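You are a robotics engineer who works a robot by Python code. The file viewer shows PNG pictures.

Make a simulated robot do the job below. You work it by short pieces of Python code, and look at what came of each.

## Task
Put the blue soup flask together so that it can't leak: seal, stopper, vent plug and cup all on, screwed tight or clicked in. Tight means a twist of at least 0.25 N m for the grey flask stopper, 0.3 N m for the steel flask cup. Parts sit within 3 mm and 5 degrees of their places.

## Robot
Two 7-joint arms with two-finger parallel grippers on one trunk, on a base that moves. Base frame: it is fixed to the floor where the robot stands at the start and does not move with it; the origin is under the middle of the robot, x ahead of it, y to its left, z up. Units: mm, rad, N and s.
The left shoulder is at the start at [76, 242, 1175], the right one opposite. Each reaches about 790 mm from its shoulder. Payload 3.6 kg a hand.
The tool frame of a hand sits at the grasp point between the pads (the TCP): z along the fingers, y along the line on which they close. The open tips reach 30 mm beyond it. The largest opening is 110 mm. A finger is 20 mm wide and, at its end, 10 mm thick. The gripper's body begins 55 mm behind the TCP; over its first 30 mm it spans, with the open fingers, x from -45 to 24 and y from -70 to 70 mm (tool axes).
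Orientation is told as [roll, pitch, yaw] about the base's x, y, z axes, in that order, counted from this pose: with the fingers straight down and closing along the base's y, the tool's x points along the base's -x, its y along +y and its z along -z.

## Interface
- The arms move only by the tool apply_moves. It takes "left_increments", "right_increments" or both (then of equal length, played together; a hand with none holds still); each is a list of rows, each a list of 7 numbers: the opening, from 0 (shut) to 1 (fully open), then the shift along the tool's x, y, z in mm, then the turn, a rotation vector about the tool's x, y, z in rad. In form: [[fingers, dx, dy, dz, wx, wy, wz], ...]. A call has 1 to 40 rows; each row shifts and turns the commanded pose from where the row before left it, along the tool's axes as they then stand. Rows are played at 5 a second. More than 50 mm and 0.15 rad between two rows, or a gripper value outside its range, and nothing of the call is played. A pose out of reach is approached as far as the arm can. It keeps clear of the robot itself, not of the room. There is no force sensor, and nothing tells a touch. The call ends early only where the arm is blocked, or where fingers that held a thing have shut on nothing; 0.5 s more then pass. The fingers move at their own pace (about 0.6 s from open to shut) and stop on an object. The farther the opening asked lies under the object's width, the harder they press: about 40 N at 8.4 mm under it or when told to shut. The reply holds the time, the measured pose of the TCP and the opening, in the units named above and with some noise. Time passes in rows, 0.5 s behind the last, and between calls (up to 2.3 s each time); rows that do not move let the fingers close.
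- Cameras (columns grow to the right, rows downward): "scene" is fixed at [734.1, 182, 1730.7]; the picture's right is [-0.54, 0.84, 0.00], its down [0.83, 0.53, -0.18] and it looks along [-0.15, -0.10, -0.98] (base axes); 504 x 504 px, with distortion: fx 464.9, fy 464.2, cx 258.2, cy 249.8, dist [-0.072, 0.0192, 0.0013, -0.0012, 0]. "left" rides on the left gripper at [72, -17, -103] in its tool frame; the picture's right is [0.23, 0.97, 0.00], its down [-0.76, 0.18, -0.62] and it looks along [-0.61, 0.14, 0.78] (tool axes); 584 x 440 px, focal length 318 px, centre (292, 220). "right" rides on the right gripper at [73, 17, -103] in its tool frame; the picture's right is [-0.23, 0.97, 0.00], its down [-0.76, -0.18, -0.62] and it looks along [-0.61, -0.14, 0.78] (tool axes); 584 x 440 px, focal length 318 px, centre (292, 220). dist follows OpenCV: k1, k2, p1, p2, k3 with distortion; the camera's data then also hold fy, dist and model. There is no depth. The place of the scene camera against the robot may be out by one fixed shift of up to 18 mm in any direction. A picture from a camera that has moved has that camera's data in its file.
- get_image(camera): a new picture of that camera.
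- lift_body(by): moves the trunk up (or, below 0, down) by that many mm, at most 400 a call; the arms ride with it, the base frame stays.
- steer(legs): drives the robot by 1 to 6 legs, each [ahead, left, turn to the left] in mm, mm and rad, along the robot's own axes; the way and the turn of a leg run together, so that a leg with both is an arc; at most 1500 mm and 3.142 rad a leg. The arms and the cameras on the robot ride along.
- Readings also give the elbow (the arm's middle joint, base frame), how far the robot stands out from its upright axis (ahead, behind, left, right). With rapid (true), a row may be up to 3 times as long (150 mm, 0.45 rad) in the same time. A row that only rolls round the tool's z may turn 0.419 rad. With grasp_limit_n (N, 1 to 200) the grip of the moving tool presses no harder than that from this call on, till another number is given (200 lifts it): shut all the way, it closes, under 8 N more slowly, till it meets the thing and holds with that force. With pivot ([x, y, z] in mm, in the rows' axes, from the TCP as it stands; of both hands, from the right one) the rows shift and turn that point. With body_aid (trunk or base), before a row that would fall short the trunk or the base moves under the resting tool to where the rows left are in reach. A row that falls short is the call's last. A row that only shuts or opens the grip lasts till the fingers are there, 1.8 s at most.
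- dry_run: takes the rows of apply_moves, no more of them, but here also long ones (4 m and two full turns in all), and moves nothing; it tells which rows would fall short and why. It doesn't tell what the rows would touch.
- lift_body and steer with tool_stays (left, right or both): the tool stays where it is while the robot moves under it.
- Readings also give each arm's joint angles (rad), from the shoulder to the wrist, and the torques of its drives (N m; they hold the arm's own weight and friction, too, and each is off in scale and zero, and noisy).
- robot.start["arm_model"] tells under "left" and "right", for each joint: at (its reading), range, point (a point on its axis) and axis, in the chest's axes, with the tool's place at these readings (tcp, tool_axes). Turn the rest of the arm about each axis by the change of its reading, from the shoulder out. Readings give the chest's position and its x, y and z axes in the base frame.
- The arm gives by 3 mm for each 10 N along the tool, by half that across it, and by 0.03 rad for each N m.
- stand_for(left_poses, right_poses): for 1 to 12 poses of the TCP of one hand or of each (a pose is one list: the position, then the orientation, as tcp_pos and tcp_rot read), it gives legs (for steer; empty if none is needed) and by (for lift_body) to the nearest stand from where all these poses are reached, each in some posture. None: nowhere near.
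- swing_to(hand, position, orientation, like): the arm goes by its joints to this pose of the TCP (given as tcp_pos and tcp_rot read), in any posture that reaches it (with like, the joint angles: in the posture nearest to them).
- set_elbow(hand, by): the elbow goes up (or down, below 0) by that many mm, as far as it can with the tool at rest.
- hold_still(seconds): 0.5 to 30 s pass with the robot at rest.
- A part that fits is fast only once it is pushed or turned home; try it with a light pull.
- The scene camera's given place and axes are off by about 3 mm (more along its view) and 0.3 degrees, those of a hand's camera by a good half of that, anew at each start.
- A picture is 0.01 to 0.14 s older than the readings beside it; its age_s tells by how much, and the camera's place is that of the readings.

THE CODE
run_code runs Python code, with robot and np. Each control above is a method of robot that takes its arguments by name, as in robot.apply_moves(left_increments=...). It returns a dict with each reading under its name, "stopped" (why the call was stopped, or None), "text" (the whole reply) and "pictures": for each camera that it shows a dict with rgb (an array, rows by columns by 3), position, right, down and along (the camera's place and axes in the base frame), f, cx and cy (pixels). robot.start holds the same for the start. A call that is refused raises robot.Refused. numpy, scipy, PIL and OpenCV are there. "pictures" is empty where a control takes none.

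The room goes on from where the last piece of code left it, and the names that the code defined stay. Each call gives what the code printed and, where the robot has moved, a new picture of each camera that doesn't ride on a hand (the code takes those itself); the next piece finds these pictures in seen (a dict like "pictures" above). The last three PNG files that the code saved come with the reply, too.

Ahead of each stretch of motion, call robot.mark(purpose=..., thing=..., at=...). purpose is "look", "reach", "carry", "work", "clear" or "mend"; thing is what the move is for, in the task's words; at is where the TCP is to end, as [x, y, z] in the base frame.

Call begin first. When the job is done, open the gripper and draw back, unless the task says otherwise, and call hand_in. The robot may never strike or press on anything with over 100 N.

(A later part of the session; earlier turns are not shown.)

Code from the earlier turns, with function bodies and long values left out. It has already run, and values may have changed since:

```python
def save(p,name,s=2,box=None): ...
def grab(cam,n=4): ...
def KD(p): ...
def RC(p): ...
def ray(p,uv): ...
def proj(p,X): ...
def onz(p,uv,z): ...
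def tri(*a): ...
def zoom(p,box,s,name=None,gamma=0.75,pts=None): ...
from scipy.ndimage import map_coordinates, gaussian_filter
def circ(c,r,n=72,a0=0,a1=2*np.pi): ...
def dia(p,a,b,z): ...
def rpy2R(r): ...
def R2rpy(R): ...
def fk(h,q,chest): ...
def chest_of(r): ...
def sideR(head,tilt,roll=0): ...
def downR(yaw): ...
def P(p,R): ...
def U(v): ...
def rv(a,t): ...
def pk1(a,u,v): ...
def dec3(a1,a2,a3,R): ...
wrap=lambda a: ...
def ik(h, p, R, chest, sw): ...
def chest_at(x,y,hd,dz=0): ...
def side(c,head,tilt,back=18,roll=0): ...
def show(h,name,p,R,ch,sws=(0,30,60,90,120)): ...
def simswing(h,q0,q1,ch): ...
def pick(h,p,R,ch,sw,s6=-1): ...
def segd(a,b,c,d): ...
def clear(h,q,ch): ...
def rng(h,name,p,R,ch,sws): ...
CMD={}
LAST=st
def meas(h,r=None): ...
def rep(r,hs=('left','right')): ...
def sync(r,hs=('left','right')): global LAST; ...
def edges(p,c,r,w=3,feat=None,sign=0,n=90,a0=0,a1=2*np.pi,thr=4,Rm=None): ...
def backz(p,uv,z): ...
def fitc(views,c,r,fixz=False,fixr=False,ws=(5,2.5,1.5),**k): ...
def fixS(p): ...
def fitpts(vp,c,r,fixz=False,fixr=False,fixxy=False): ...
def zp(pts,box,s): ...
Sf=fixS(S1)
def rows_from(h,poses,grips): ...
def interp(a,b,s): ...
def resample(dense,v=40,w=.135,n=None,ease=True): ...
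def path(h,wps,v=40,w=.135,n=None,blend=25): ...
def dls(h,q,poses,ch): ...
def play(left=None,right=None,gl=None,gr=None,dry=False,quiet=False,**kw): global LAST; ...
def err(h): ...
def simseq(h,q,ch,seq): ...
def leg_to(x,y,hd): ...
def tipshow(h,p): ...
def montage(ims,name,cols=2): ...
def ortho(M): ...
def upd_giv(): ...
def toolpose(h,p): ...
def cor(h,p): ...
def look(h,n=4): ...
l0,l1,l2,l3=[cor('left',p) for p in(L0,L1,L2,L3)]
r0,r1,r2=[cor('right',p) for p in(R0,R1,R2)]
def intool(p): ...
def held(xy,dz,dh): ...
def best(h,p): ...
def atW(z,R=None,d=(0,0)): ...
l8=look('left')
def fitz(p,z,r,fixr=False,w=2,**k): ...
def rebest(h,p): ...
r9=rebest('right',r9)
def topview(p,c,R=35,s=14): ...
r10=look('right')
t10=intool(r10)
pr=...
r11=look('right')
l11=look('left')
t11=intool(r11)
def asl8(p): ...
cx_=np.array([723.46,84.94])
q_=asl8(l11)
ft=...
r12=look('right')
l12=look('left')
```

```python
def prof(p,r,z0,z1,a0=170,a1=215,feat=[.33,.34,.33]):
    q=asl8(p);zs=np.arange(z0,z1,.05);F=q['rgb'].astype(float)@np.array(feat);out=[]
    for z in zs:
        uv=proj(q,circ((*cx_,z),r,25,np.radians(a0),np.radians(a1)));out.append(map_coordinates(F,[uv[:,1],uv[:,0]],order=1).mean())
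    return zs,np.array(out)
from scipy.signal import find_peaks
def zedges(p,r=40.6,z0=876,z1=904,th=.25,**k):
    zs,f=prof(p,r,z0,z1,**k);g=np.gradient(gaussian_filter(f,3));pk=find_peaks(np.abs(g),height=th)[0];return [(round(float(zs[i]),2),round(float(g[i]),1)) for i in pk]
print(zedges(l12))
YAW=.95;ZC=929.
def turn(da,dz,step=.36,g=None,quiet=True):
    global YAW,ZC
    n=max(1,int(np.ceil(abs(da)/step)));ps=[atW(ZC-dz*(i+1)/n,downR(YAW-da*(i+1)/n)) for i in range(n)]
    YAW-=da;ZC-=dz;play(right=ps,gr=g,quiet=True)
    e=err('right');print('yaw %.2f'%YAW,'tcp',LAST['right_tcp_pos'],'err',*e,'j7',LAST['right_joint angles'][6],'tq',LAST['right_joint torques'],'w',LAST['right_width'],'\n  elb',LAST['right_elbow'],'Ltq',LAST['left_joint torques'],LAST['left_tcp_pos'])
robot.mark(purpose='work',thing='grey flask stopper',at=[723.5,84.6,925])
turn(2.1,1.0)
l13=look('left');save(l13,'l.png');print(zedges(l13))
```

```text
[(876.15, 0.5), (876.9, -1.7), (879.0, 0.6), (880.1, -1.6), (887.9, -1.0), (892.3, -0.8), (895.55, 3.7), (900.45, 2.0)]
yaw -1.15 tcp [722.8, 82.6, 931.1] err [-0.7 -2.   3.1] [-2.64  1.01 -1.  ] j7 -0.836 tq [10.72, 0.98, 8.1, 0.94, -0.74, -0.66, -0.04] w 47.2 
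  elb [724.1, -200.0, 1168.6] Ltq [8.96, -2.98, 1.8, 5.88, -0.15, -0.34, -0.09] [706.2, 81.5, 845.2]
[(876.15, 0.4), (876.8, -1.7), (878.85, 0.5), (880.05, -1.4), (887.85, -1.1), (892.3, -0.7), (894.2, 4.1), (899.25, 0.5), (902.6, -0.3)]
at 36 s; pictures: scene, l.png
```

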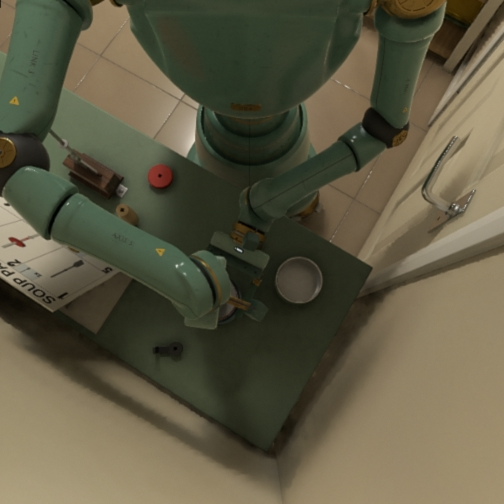

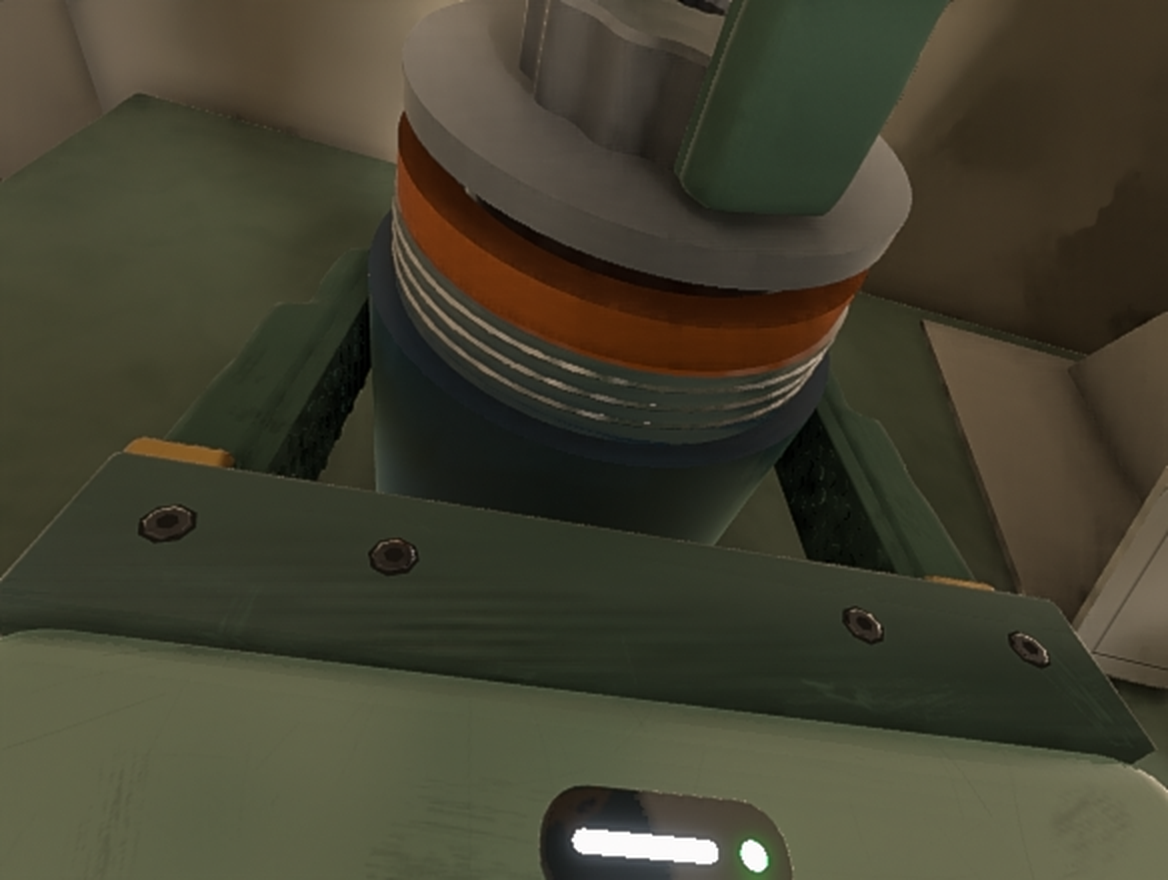

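```python
WX=np.array([723.3,84.1])
turn(3.66,2.0,step=.41)
l14=look('left');save(l14,'l.png');print(zedges(l14),clear('right',LAST['right_joint angles'],chest_of(LAST)))
```

```text
yaw -4.81 tcp [723.5, 83.6, 928.4] err [ 0.2 -0.5  2.4] [ 2.8  -2.28  4.81] j7 2.583 tq [10.32, 1.9, 8.74, 2.99, -0.36, 0.15, -0.01] w 47.2 
  elb [713.7, -203.4, 1092.4] Ltq [10.38, -2.24, 1.8, 5.58, 0.07, 0.1, -0.05] [706.2, 81.4, 845.2]
[(876.2, 1.2), (877.0, -1.9), (879.05, 0.4), (880.25, -1.4), (888.05, -1.8), (892.05, 3.6), (896.95, 1.0), (900.25, -0.3)] 20.843191970180328
at 38 s; pictures: scene, l.png
```

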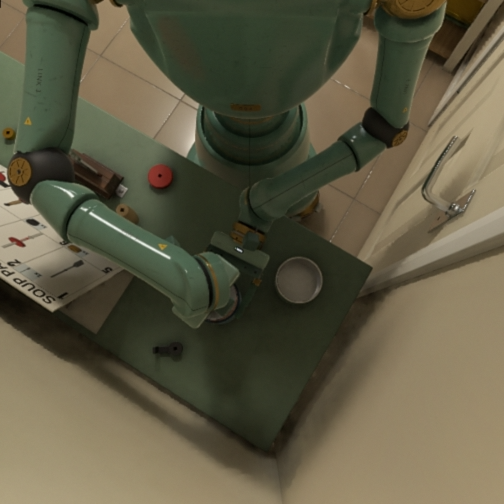

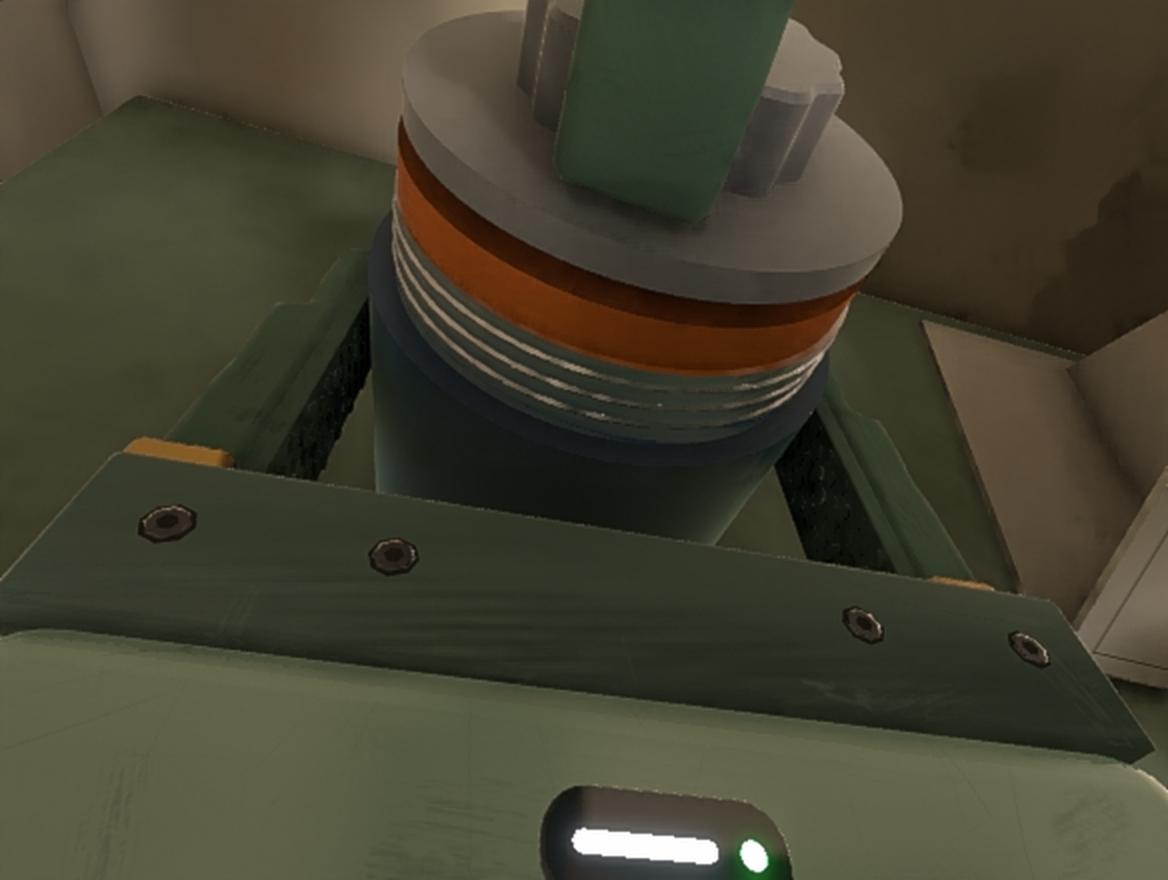

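```python
def regrip(da,z,op):
    global YAW,ZC
    n=int(np.ceil(da/.415));ZC=z
    ps=[atW(z-1,downR(YAW)),atW(z,downR(YAW))]+[atW(z,downR(YAW+da*(i+1)/n)) for i in range(n)];YAW+=da
    play(right=[ps[0],ps[0]],gr=[op,op],quiet=True);assert LAST['right_width']>op*110-4,LAST['right_width']
    play(right=ps[2:],gr=op)
regrip(np.radians(330),928.3,.56)
l15=look('left');print(zedges(l15),clear('right',LAST['right_joint angles'],chest_of(LAST)))
r15=look('right');zoom(r15,(170,50,410,260),4,'r.png')
```

```text
t 41.5 stopped None base [243.9, -147.1, 0.522] chest [293.4, -117.2, 1178.8]
right [723.0, 84.7, 928.7] [0.002, -0.007, 0.951] w 62.3 elb [714.3, -193.4, 1206.0] 
   q [1.855, 0.204, -1.948, 1.393, -1.806, 1.48, -2.864] tq [12.67, 1.9, 10.47, 0.23, 0.02, 0.12, -0.04]
   err right [-0.3  0.6  0.4] [ 6.86 -2.44  1.42]
[(876.15, 0.6), (876.9, -1.6), (879.0, 0.6), (880.1, -1.6), (887.95, -1.7), (892.0, 3.5), (896.95, 1.7)] 81.87576199428156
at 42 s; pictures: scene, r.png
```

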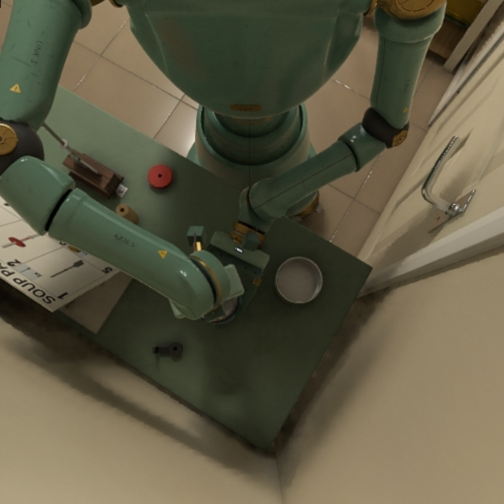

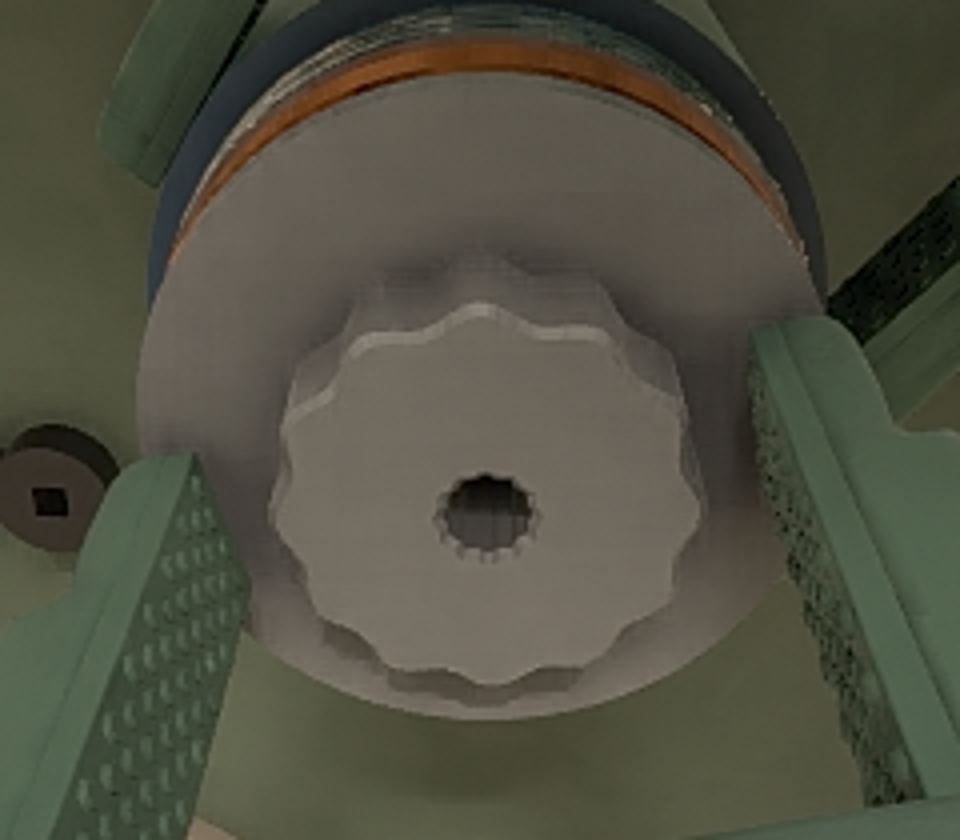

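```python
play(right=[CMD['right']],gr=0,quiet=True)
def gap():
    p=look('left',2);print('  edges',zedges(p,z0=884,z1=900));return p
for da in(3.28,1.2,.8,.5):
    turn(da,da*.64+(.8 if da>3 else 0),step=.41);l16=gap()
    if abs(LAST['right_joint torques'][6]+.07)>.22: break
save(l16,'l.png');print(clear('right',LAST['right_joint angles'],chest_of(LAST)))
```

```text
yaw -2.33 tcp [722.8, 84.8, 925.5] err [-0.5  0.7  0.1] [-5.78  5.53 -7.59] j7 0.323 tq [12.17, 1.35, 10.26, 0.98, -1.01, -0.53, 0.03] w 47.1 
  elb [724.3, -202.4, 1155.1] Ltq [9.46, -1.56, 0.92, 5.24, -0.03, 0.14, -0.14] [706.6, 81.5, 845.3]
  edges [(888.05, -2.2), (890.1, 3.1), (895.05, 1.7)]
yaw -3.53 tcp [722.7, 84.9, 925.6] err [-0.6   0.8   0.97] [ 0.98  5.   -5.77] j7 1.452 tq [11.91, 2.42, 9.69, 1.42, -1.09, -0.18, 0.03] w 47.1 
  elb [719.5, -204.3, 1128.1] Ltq [8.18, -1.5, 1.78, 5.09, -0.13, 0.16, 0.01] [706.9, 81.4, 845.5]
  edges [(888.1, -2.4), (889.35, 2.9), (894.3, 1.5)]
yaw -4.33 tcp [723.7, 85.1, 925.4] err [0.4  1.   1.28] [ 0.56  1.3  -6.77] j7 2.196 tq [11.43, 1.99, 9.62, 2.12, -0.84, 0.12, 0.0] w 47.1 
  elb [717.4, -208.3, 1111.0] Ltq [9.55, -1.32, 2.17, 5.12, 0.09, 0.28, 0.0] [706.6, 81.3, 845.3]
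  edges [(888.1, -2.5), (888.85, 3.0), (893.85, 0.5), (896.75, -0.3), (897.45, -0.3)]
yaw -4.83 tcp [724.1, 85.0, 925.1] err [0.8 0.9 1.3] [-0.63  3.1  -3.77] j7 2.618 tq [11.55, 2.02, 9.04, 3.14, -0.67, 0.15, 0.02] w 47.1 
  elb [715.7, -205.4, 1093.3] Ltq [9.55, -1.36, 2.04, 5.15, 0.07, 0.3, -0.04] [707.7, 82.4, 845.5]
  edges [(888.05, -2.5), (888.6, 2.9), (893.45, 1.3), (897.05, -0.3), (898.9, 0.3)]
22.71390997056615
at 47 s; pictures: scene, l.png
```

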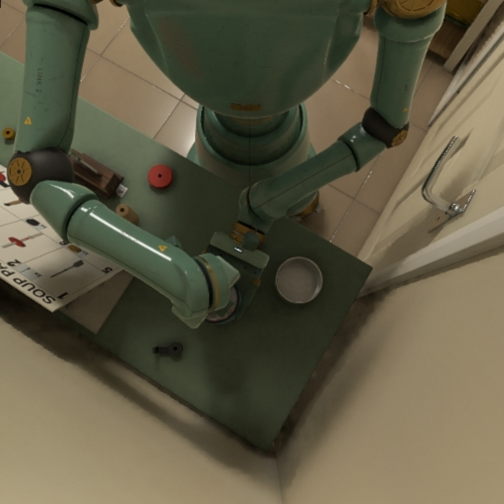

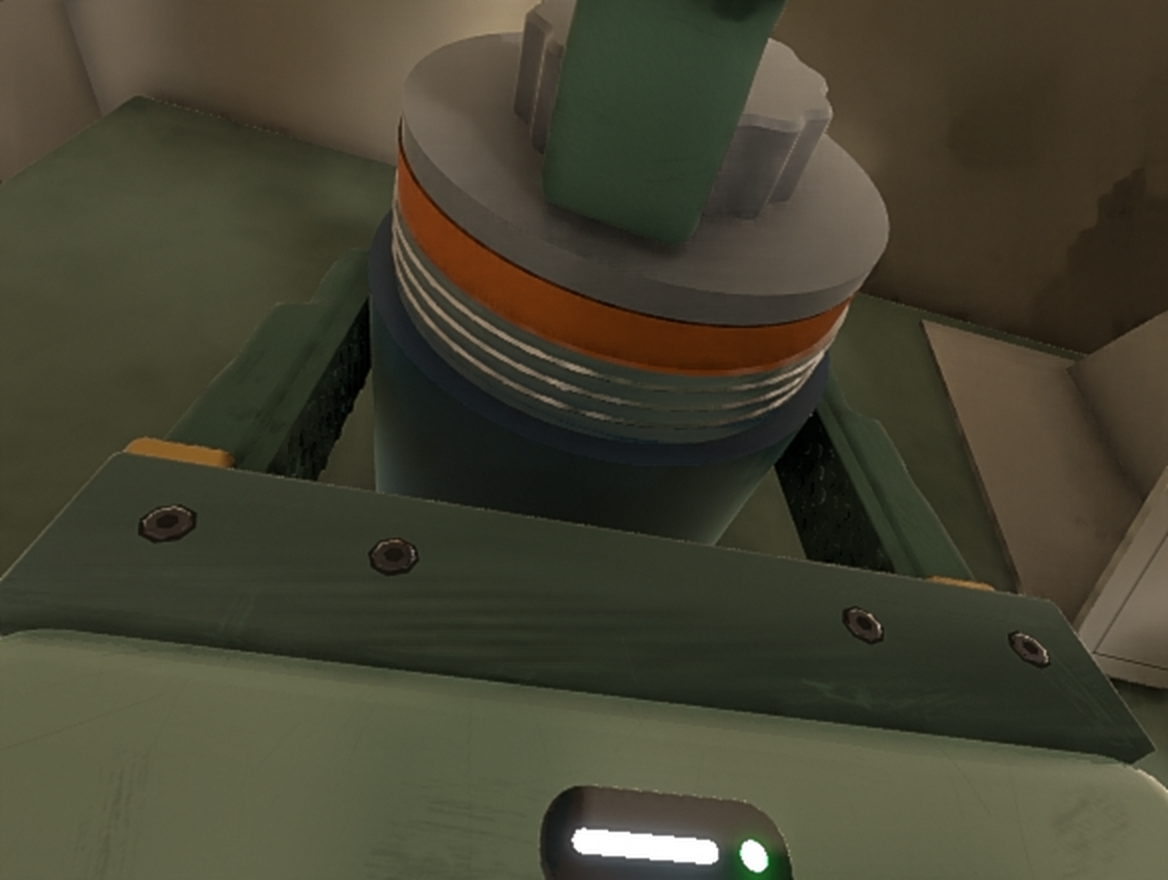

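```python
WX=np.array([723.4,84.4])
regrip(np.radians(300),924.8,.56)
play(right=[CMD['right']],gr=0,quiet=True)
def tq7(): return LAST['right_joint torques'][6]+.07
tot=0
for da in(.6,.2,.15,.12,.1,.1,.1,.1,.1):
    turn(da,da*.64+(.6 if tot==0 else 0));tot+=da;l17=gap();print('  total',round(tot,2),'twist',round(tq7(),2))
    if abs(tq7())>.25: break
save(l17,'l.png')
```

```text
t 51.1 stopped None base [243.9, -147.1, 0.522] chest [293.2, -117.3, 1178.8]
right [722.3, 84.7, 925.0] [-0.001, 0.0, 0.413] w 61.9 elb [720.0, -194.6, 1198.8] 
   q [1.833, 0.204, -1.929, 1.386, -1.836, 1.497, -2.33] tq [12.6, 2.04, 10.19, 0.23, -0.26, -0.06, -0.06]
   err right [-1.1  0.3  0.2] [-0.92 -0.4   7.43]
yaw -0.19 tcp [722.6, 84.5, 924.6] err [-0.8   0.1   0.78] [-0.39 -1.96  1.43] j7 -1.74 tq [11.38, 1.98, 9.42, 0.37, -0.27, 0.04, 0.0] w 46.0 
  elb [720.8, -197.0, 1189.3] Ltq [9.56, -2.16, 2.1, 5.6, -0.19, 0.02, -0.07] [707.2, 81.9, 845.2]
  edges [(887.8, -2.3), (888.7, 2.9), (893.65, 1.8)]
  total 0.6 twist 0.07
yaw -0.39 tcp [722.5, 84.3, 924.5] err [-0.9  -0.1   0.81] [ 0.7  -3.54  6.43] j7 -1.548 tq [11.55, 2.02, 9.52, 0.19, -0.38, -0.1, 0.05] w 46.0 
  elb [720.0, -194.7, 1184.9] Ltq [9.75, -1.73, 2.23, 5.18, -0.07, 0.1, -0.14] [707.2, 82.0, 845.2]
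  edges [(887.8, -2.4), (888.6, 2.8), (893.55, 1.5)]
  total 0.8 twist 0.12
yaw -0.54 tcp [723.2, 83.1, 924.0] err [-0.2  -1.3   0.41] [-2.41 -2.05  2.42] j7 -1.396 tq [11.27, 2.01, 9.44, 0.87, -0.31, -0.02, 0.04] w 46.0 
  elb [721.1, -196.5, 1185.4] Ltq [9.69, -2.23, 2.09, 5.06, -0.01, 0.09, -0.18] [707.2, 82.0, 845.2]
  edges [(887.8, -2.2), (888.5, 2.7), (893.45, 1.4)]
  total 0.95 twist 0.11
yaw -0.66 tcp [723.1, 83.0, 923.9] err [-0.3  -1.4   0.38] [0.   0.   1.43] j7 -1.278 tq [11.06, 2.14, 9.59, 0.33, -0.26, 0.02, -0.12] w 46.0 
  elb [720.7, -195.0, 1182.4] Ltq [8.92, -2.63, 2.25, 4.84, -0.34, 0.02, 0.0] [707.2, 82.0, 845.2]
  edges [(887.8, -2.2), (888.45, 2.7), (893.4, 1.2)]
  total 1.07 twist -0.05
yaw -0.76 tcp [723.0, 82.9, 923.9] err [-0.4  -1.5   0.45] [-1.41 -0.03  3.43] j7 -1.182 tq [11.33, 2.02, 9.46, 0.65, -0.41, 0.0, 0.03] w 46.0 
  elb [719.9, -198.2, 1179.7] Ltq [9.77, -1.67, 2.1, 5.55, 0.27, 0.07, -0.1] [707.2, 82.0, 845.2]
  edges [(887.8, -2.2), (888.4, 2.7), (893.35, 1.0)]
  total 1.17 twist 0.1
yaw -0.86 tcp [723.0, 82.9, 923.8] err [-0.4  -1.5   0.41] [-1.41  0.11  4.43] j7 -1.084 tq [11.42, 1.13, 10.52, 0.95, -0.19, -0.37, 0.02] w 46.0 
  elb [721.3, -197.9, 1178.8] Ltq [9.49, -2.98, 2.16, 5.04, -0.18, -0.13, -0.01] [707.2, 82.0, 845.2]
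  edges [(887.8, -2.1), (888.35, 2.6), (893.3, 0.9)]
  total 1.27 twist 0.09
yaw -0.96 tcp [722.9, 82.8, 923.8] err [-0.5  -1.6   0.48] [-1.39  0.25  6.43] j7 -0.988 tq [11.52, 1.45, 9.87, 0.3, -0.25, -0.09, 0.03] w 46.0 
  elb [720.7, -197.3, 1179.8] Ltq [9.42, -2.57, 2.45, 5.15, -0.17, -0.03, 0.05] [707.2, 82.0, 845.2]
  edges [(887.75, -2.1), (888.35, 2.5), (893.2, 0.8), (896.45, -0.3), (897.05, -0.3)]
  total 1.37 twist 0.1
yaw -1.06 tcp [722.8, 82.8, 923.7] err [-0.6  -1.6   0.44] [-1.75 -0.97  1.43] j7 -0.888 tq [11.27, 1.07, 10.29, 1.05, -0.13, -0.38, -0.02] w 46.0 
  elb [723.6, -199.8, 1177.0] Ltq [9.5, -2.04, 1.02, 6.04, 0.02, -0.08, -0.1] [707.2, 82.1, 845.2]
  edges [(887.75, -1.9), (888.3, 2.3), (893.15, 0.7), (896.4, -0.3), (897.1, -0.3)]
  total 1.47 twist 0.05
yaw -1.16 tcp [722.9, 83.0, 923.7] err [-0.5 -1.4  0.5] [-4.47  0.24  6.42] j7 -0.796 tq [11.44, 0.73, 10.15, -0.1, -0.52, -0.51, 0.0] w 46.0 
  elb [720.1, -198.1, 1177.2] Ltq [8.74, -1.98, 1.53, 6.17, 0.02, 0.04, -0.15] [707.3, 82.2, 845.3]
  edges [(887.75, -1.6), (888.25, 2.1), (893.1, 0.5), (896.3, -0.3)]
  total 1.57 twist 0.07
at 57 s; pictures: scene, l.png
```

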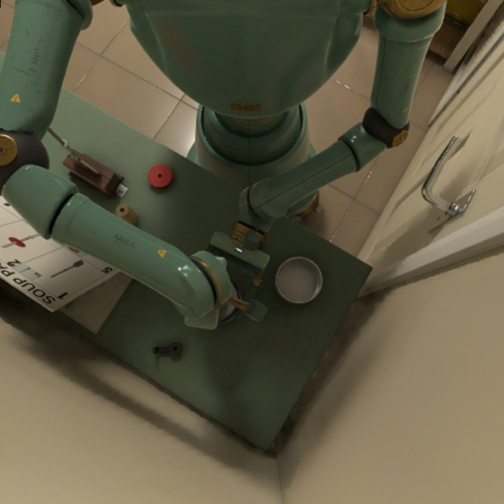

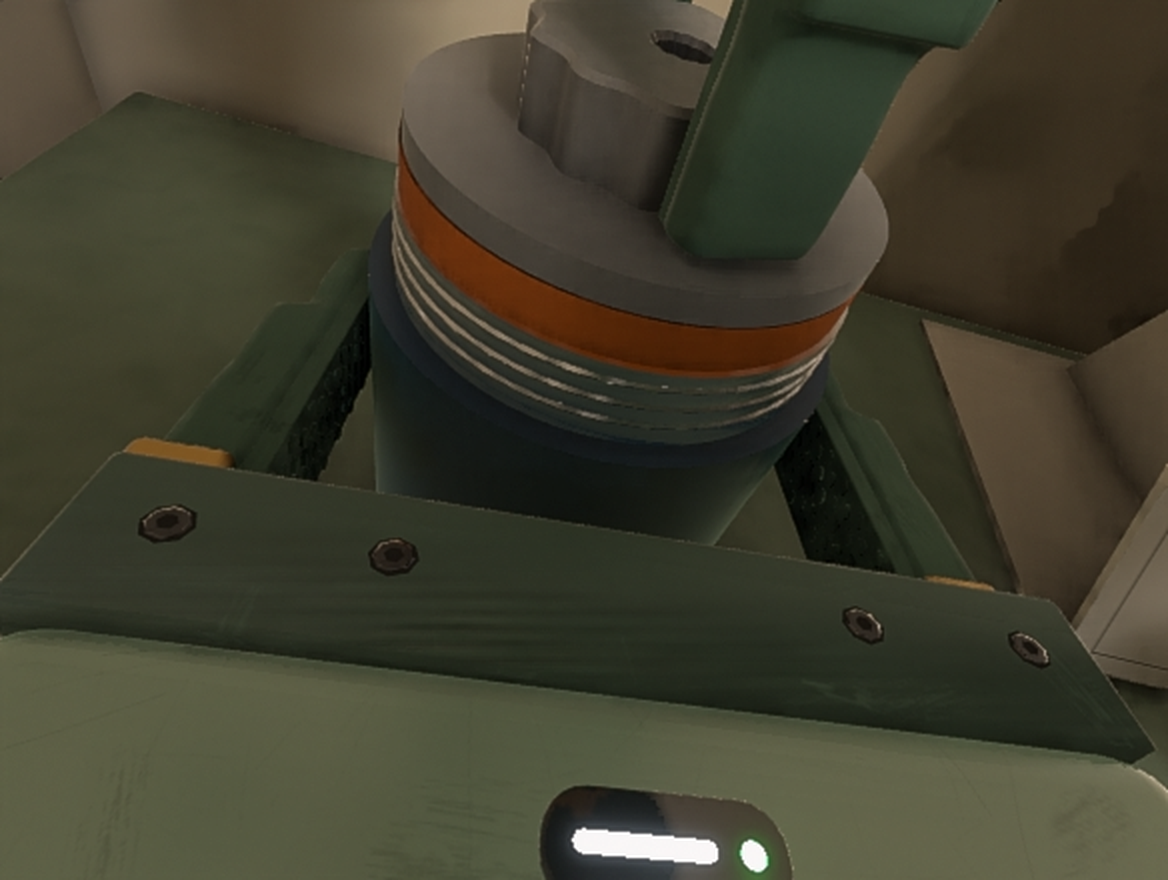

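```python
for i in range(8):
    turn(.2,.12);tot+=.2;l17=gap();print('  total',round(tot,2),'twist',round(tq7(),2))
    if abs(tq7())>.28: break
save(l17,'l.png')
```

```text
yaw -1.36 tcp [722.8, 83.0, 923.6] err [-0.6  -1.4   0.52] [-4.33  1.12  9.42] j7 -0.604 tq [11.9, 1.94, 10.31, -0.21, -0.79, -0.51, -0.02] w 46.0 
  elb [720.2, -202.5, 1172.7] Ltq [9.3, -2.19, 1.09, 5.04, -0.06, -0.06, -0.13] [707.4, 82.2, 845.3]
  edges [(887.7, -1.3), (888.15, 1.9), (892.95, 0.7), (896.35, -0.4)]
  total 1.77 twist 0.05
yaw -1.56 tcp [722.7, 82.6, 923.2] err [-0.7  -1.8   0.24] [ 0.01 -1.    2.43] j7 -0.4 tq [11.95, 1.33, 9.94, -0.08, -0.74, -0.27, -0.08] w 46.0 
  elb [720.9, -201.3, 1169.5] Ltq [9.88, -1.62, 1.58, 5.4, 0.08, 0.05, -0.04] [707.3, 82.1, 845.2]
  edges [(887.7, -0.4), (888.1, 0.9), (892.8, 1.1), (896.2, -0.3)]
  total 1.97 twist -0.01
yaw -1.76 tcp [722.7, 82.8, 923.1] err [-0.7  -1.6   0.26] [-2.57  2.53  9.42] j7 -0.215 tq [11.65, 1.85, 10.1, -0.24, -0.84, -0.42, -0.03] w 46.0 
  elb [720.5, -200.1, 1168.2] Ltq [9.75, -2.45, 1.4, 5.12, -0.12, -0.14, -0.06] [707.4, 82.2, 845.3]
  edges [(887.65, 0.4), (892.7, 1.2), (895.85, -0.3)]
  total 2.17 twist 0.04
yaw -1.96 tcp [722.4, 82.9, 922.9] err [-1.   -1.5   0.18] [-2.23 -0.16  1.43] j7 -0.023 tq [12.06, 1.83, 10.41, 0.76, -0.87, -0.69, -0.08] w 46.0 
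  elb [718.6, -199.8, 1158.1] Ltq [9.85, -2.33, 1.82, 5.25, 0.05, -0.01, -0.09] [707.4, 82.2, 845.2]
  edges [(887.55, 0.5), (892.6, 1.6)]
  total 2.37 twist -0.01
yaw -2.16 tcp [722.1, 84.1, 923.6] err [-1.3 -0.3  1. ] [-3.89  1.36 27.43] j7 0.147 tq [11.7, 2.16, 10.74, -0.01, -0.5, -0.37, 0.98] w 46.0 
  elb [722.2, -204.0, 1157.5] Ltq [8.75, -2.61, 0.82, 5.23, -0.01, 0.08, 0.05] [707.0, 82.4, 845.1]
  edges [(887.5, 0.5), (892.5, 1.6)]
  total 2.57 twist 1.05
at 60 s; pictures: scene, l.png
```

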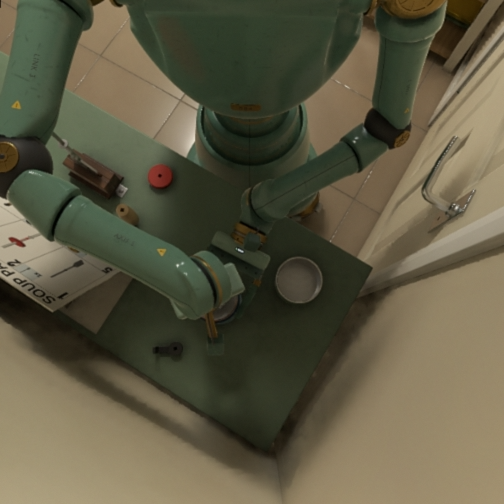

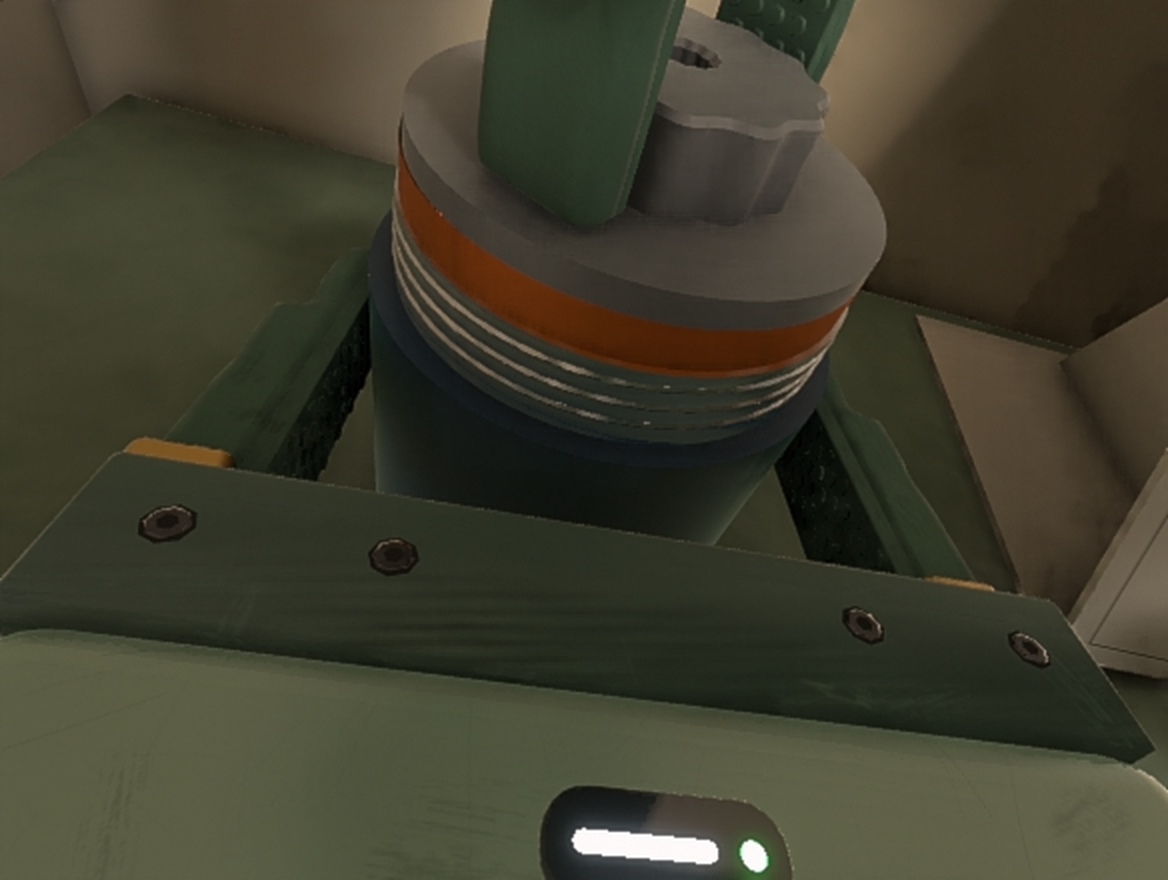

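```python
CUP=np.array([603,197.4,803]);CH,CT=12,10
robot.mark(purpose='clear',thing='grey flask stopper',at=[723,84,985])
play(right=[CMD['right']],gr=.56,quiet=True)
ch=chest_of(LAST)
pr=[atW(945),atW(975),atW(990)]+[atW(990,downR(YAW+.41*(i+1))) for i in range(7)]
c=CMD['left'];bk=(c[0]-c[1][:,2]*74+[0,0,14],c[1])
pl=[c,c]+path('left',[bk,side(CUP+[-4,-1,70],CH,CT,15),side(CUP+[0,0,45],CH,CT,15)],v=34,blend=14)
print(len(pl),len(pr),[round(clear('left',q,ch)) for q in dls('left',LAST['left_joint angles'],pl,ch)])
play(right=pr[:2],left=pl[:2],gl=1,quiet=True)
robot.mark(purpose='reach',thing='steel flask cup',at=[float(v) for v in side(CUP,CH,CT,15)[0]])
play(right=pr[2:],left=pl[2:],gr=[.56,.5,.4,.34])
l18=look('left');r18=look('right');save(l18,'l.png');save(r18,'r.png')
l18=rebest('left',l18);r18=rebest('right',r18)
```

```text
10 10 [81, 81, 81, 83, 81, 64, 47, 32, 24, 31]
t 63.6 stopped None base [243.9, -147.2, 0.522] chest [293.6, -116.9, 1176.9]
left [588.7, 195.2, 852.3] [0.016, 1.393, -2.918] w 109.7 elb [133.1, 249.9, 907.6] 
   q [0.169, 0.592, -0.792, 2.039, 2.155, 0.709, 1.08] tq [7.31, 2.0, 3.69, 5.99, -0.47, -0.19, -0.05]
right [723.5, 84.0, 988.2] [0.003, -0.002, 0.708] w 37.6 elb [715.8, -204.6, 1238.1] 
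   q [1.955, 0.222, -1.892, 1.41, -1.778, 1.6, -2.681] tq [12.59, 1.52, 10.28, -0.87, 0.01, 0.16, -0.04]
   err left [0.15 0.87 1.7 ] [-3.44  2.58 -1.6 ]
   err right [ 0.1 -0.4 -1.8] [3.58 0.43 2.43]
at 64 s; pictures: scene, l.png, r.png
```

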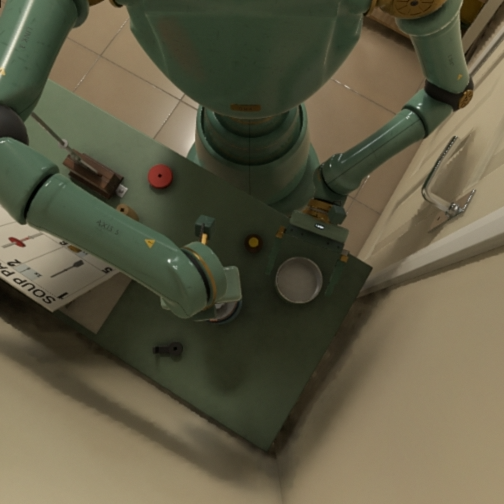

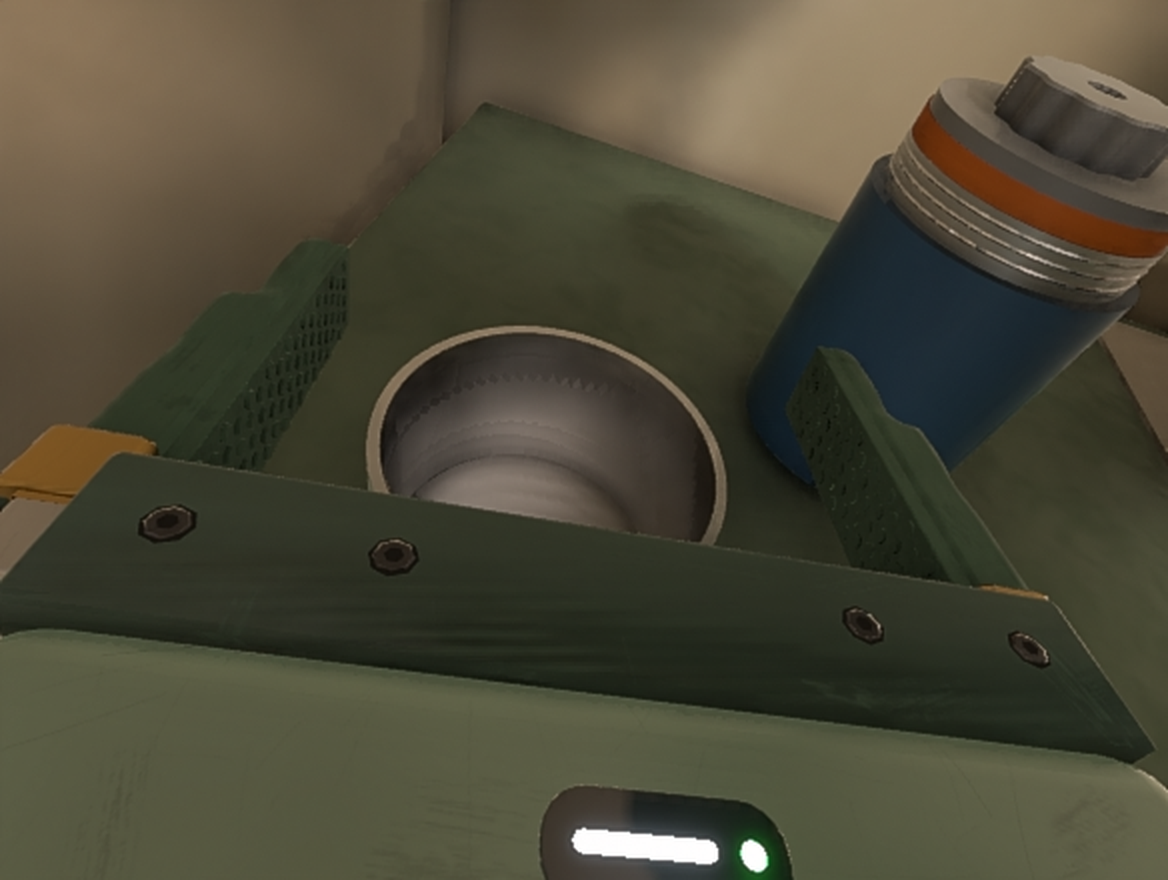

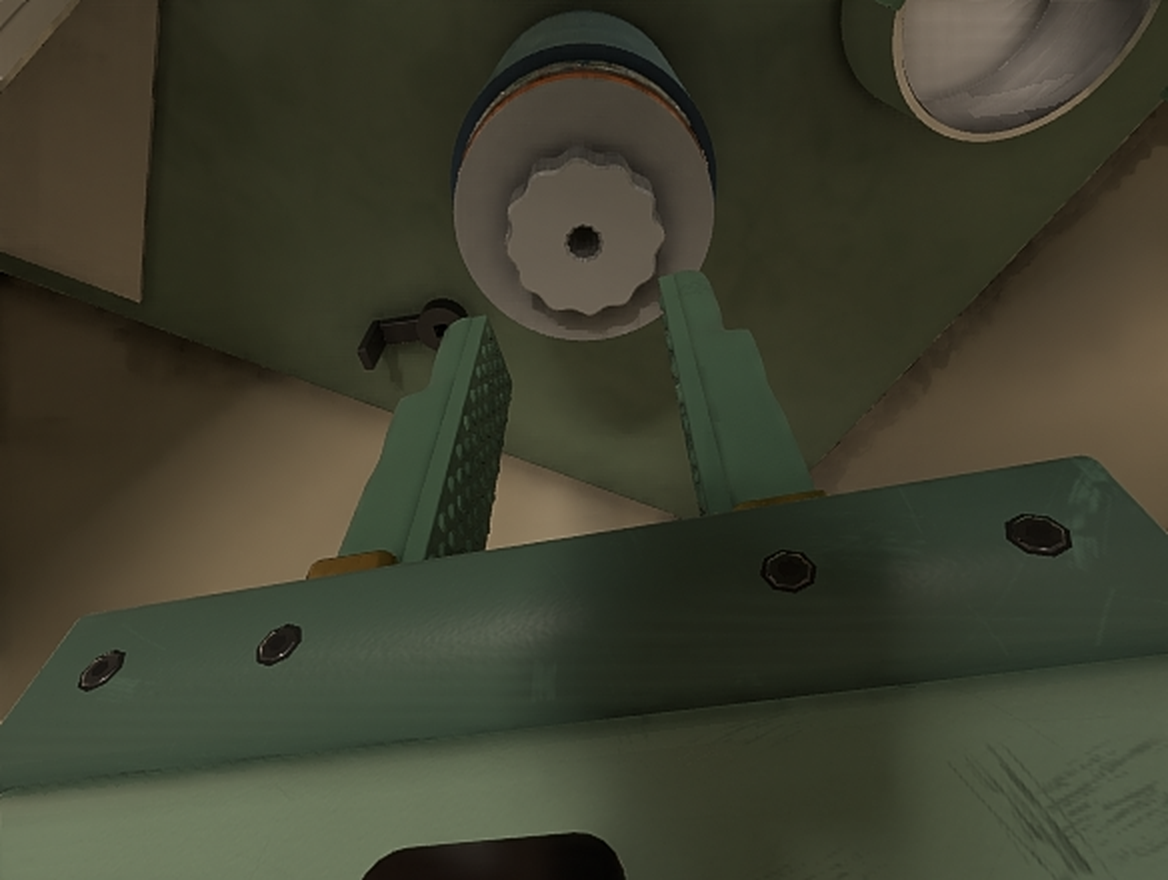

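```python
cu=fitc([l18],(603,197.4,821),46,fixr=True,feat=[1,-.5,0],sign=-1,thr=6);print('cup',cu)
print('flange',fitc([r18],(723.3,84.4,891.5),40.8,fixr=True,ws=(3,2,1.5),feat=[0,0,1],sign=-1),'hole',fitc([r18],(723.3,84.4,906),5,fixz=True,ws=(4,2,1.5),sign=1))
YL=[.5,.5,-1]
for z in(780,785): print(z,[fitc([p],(583,78,z),10,fixz=True,ws=(3,2,1.5),feat=YL,sign=-1,thr=8) for p in(Sf,l0,r1)])
robot.mark(purpose='reach',thing='vent plug',at=[583,78,806])
pl=path('left',[side(CUP+[0,-.5,-1],CH,CT,15)],v=16)
pr=path('right',[((615,76,975),downR(1.2)),((583,76,900),downR(1.5)),((583,77,850),downR(1.5))],v=36,blend=30)
print(len(pl),len(pr),dls('right',LAST['right_joint angles'],pr,ch)[-1])
if np.linalg.norm(cu[0][:2]-CUP[:2])<3:
    play(left=pl,right=pr,gl=[1]*(len(pl)+2)+[.9,.8,0])
    r19=rebest('right',look('right'));l19=rebest('left',look('left'));save(r19,'r.png');save(l19,'l.png')
```

```text
cup (array([605.02, 199.41, 819.79,  46.  ]), 0.08, [62])
flange (array([723.34,  84.85, 889.95,  40.8 ]), 0.14, [82]) hole (array([722.5 ,  84.24, 906.  ,   4.75]), 0.11, [85])
780 [(array([581.64,  76.54, 780.  ,   9.87]), 0.2, [90]), (array([581.39,  75.13, 780.  ,   9.69]), 0.07, [27]), (array([582.34,  79.19, 780.  ,   9.64]), 0.08, [34])]
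785 [(array([582.44,  77.12, 785.  ,   9.81]), 0.19, [90]), (array([580.57,  77.26, 785.  ,   9.59]), 0.06, [28]), (array([580.71,  75.47, 785.  ,   9.56]), 0.07, [34])]
4 9 [ 1.74  0.06 -2.02  1.69 -1.98  1.33 -2.86]
t 66.0 stopped None base [243.9, -147.1, 0.522] chest [293.5, -116.9, 1177.1]
left [588.0, 193.4, 804.9] [0.02, 1.393, -2.917] w 91.0 elb [128.6, 219.3, 892.5] 
   q [0.101, 0.508, -0.74, 1.878, 1.976, 0.555, 1.279] tq [5.04, 2.43, 2.03, 5.4, -0.2, -0.04, 0.12]
right [582.5, 76.2, 849.0] [-0.002, 0.002, 1.5] w 37.6 elb [702.2, -156.8, 1166.5] 
   q [1.731, 0.068, -2.018, 1.684, -1.997, 1.335, -2.866] tq [10.7, 1.71, 10.36, 2.36, -0.06, 0.04, -0.03]
   err left [-0.55 -0.43  0.3 ] [-4.13  2.43 -4.54]
   err right [-0.5 -0.8 -1. ] [-2.14 -1.85  0.  ]
at 66 s; pictures: scene, r.png, l.png
```

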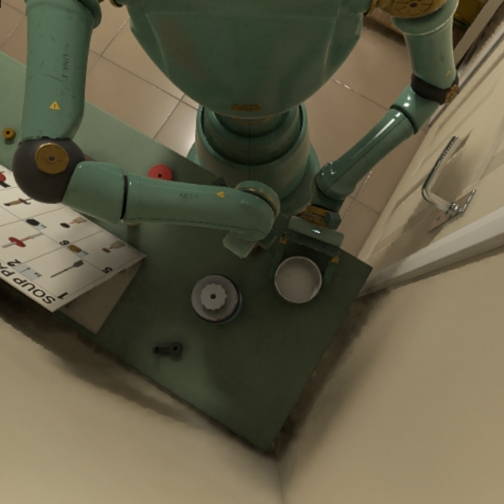

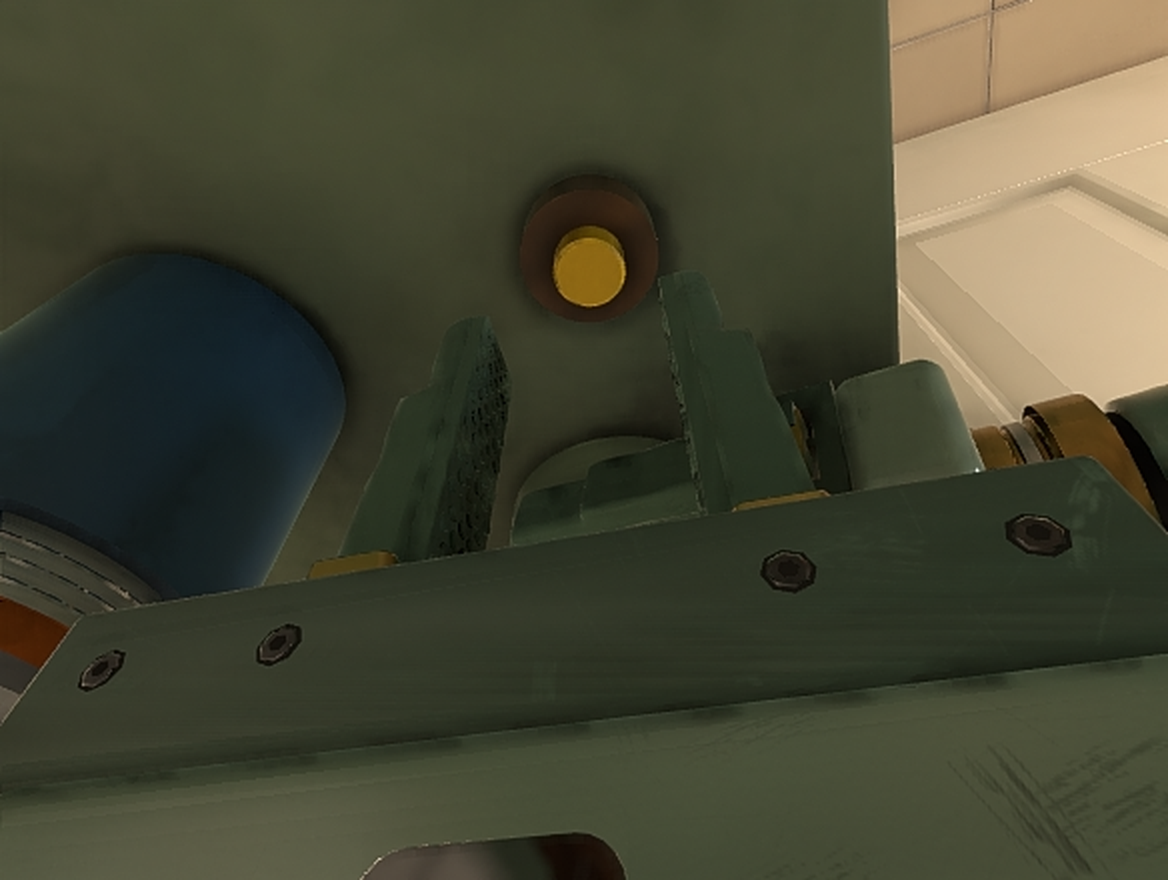

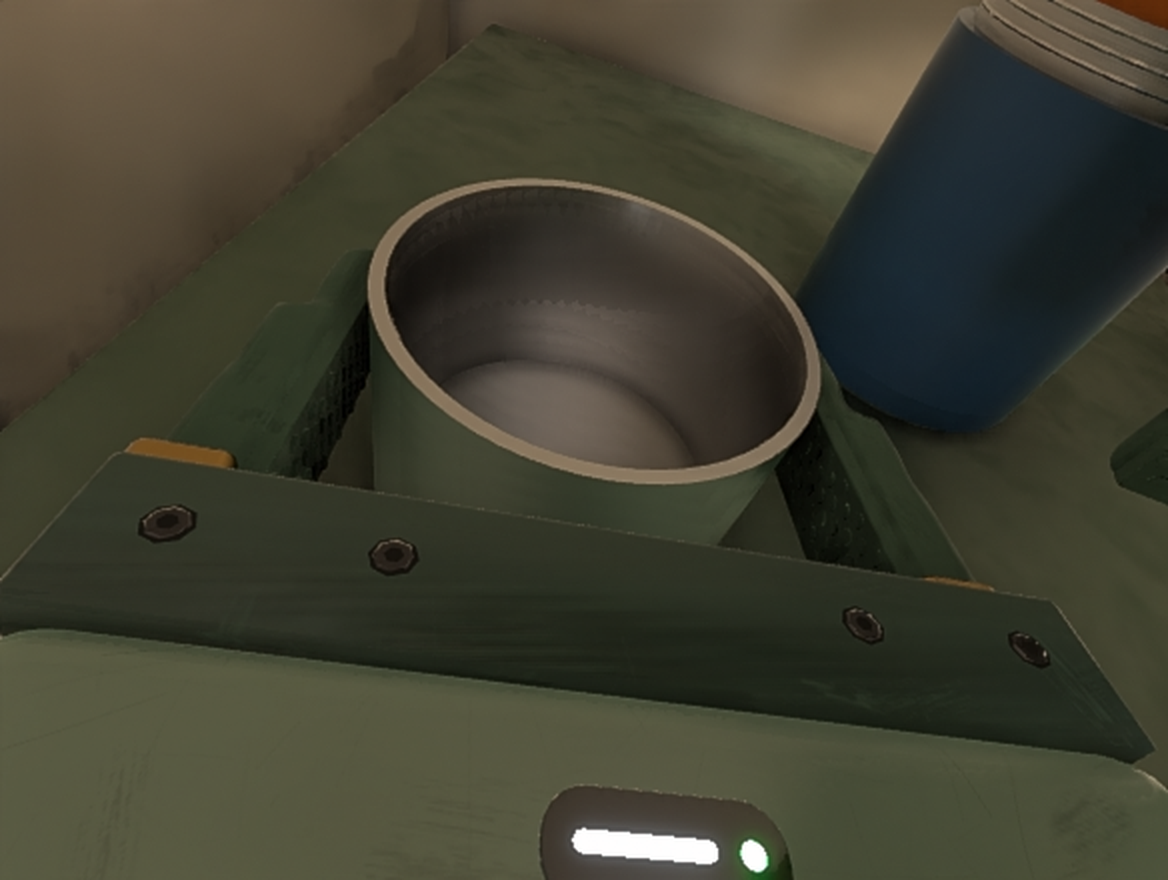

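```python
pt=fitc([r19,l0,r1],(581.3,76.8,783),9.7,ws=(3,1.5,1.2),feat=YL,sign=-1,thr=8);print(pt)
pt=fitc([r19],pt[0][:3],9.7,fixz=True,ws=(2,1.2),feat=[1,0,0],sign=-1,thr=8,a0=-.2,a1=3.1);print(pt)
cx_=pt[0][:2]
zoom(r19,(250,78,340,168),11,'a.png',.55,pts=np.vstack([proj(r19,circ((*cx_,z),r_,48)) for z,r_ in((pt[0][2],pt[0][3]),(774,pt[0][3]),(774,19),(760,19))]))
zoom(r9,(280,222,340,272),14,'b.png',.55,pts=np.vstack([proj(r9,circ((*cx_,z),r_,48)) for z,r_ in((pt[0][2],pt[0][3]),(774,pt[0][3]),(774,19),(760,19))]))
print('cup',fitc([l19],(603,197.4,821),45.8,fixr=True,feat=[1,-.5,0],sign=-1,thr=6),l19['tool'][0])
```

```text
(array([580.68,  76.61, 783.88,   9.85]), 0.19, [31, 27, 32])
(array([581.23,  78.  , 783.88,   9.82]), 0.05, [88])
cup (array([604.55, 196.72, 820.28,  45.8 ]), 0.06, [90]) [587.69 193.24 805.43]
at 66 s; pictures: a.png, b.png
```

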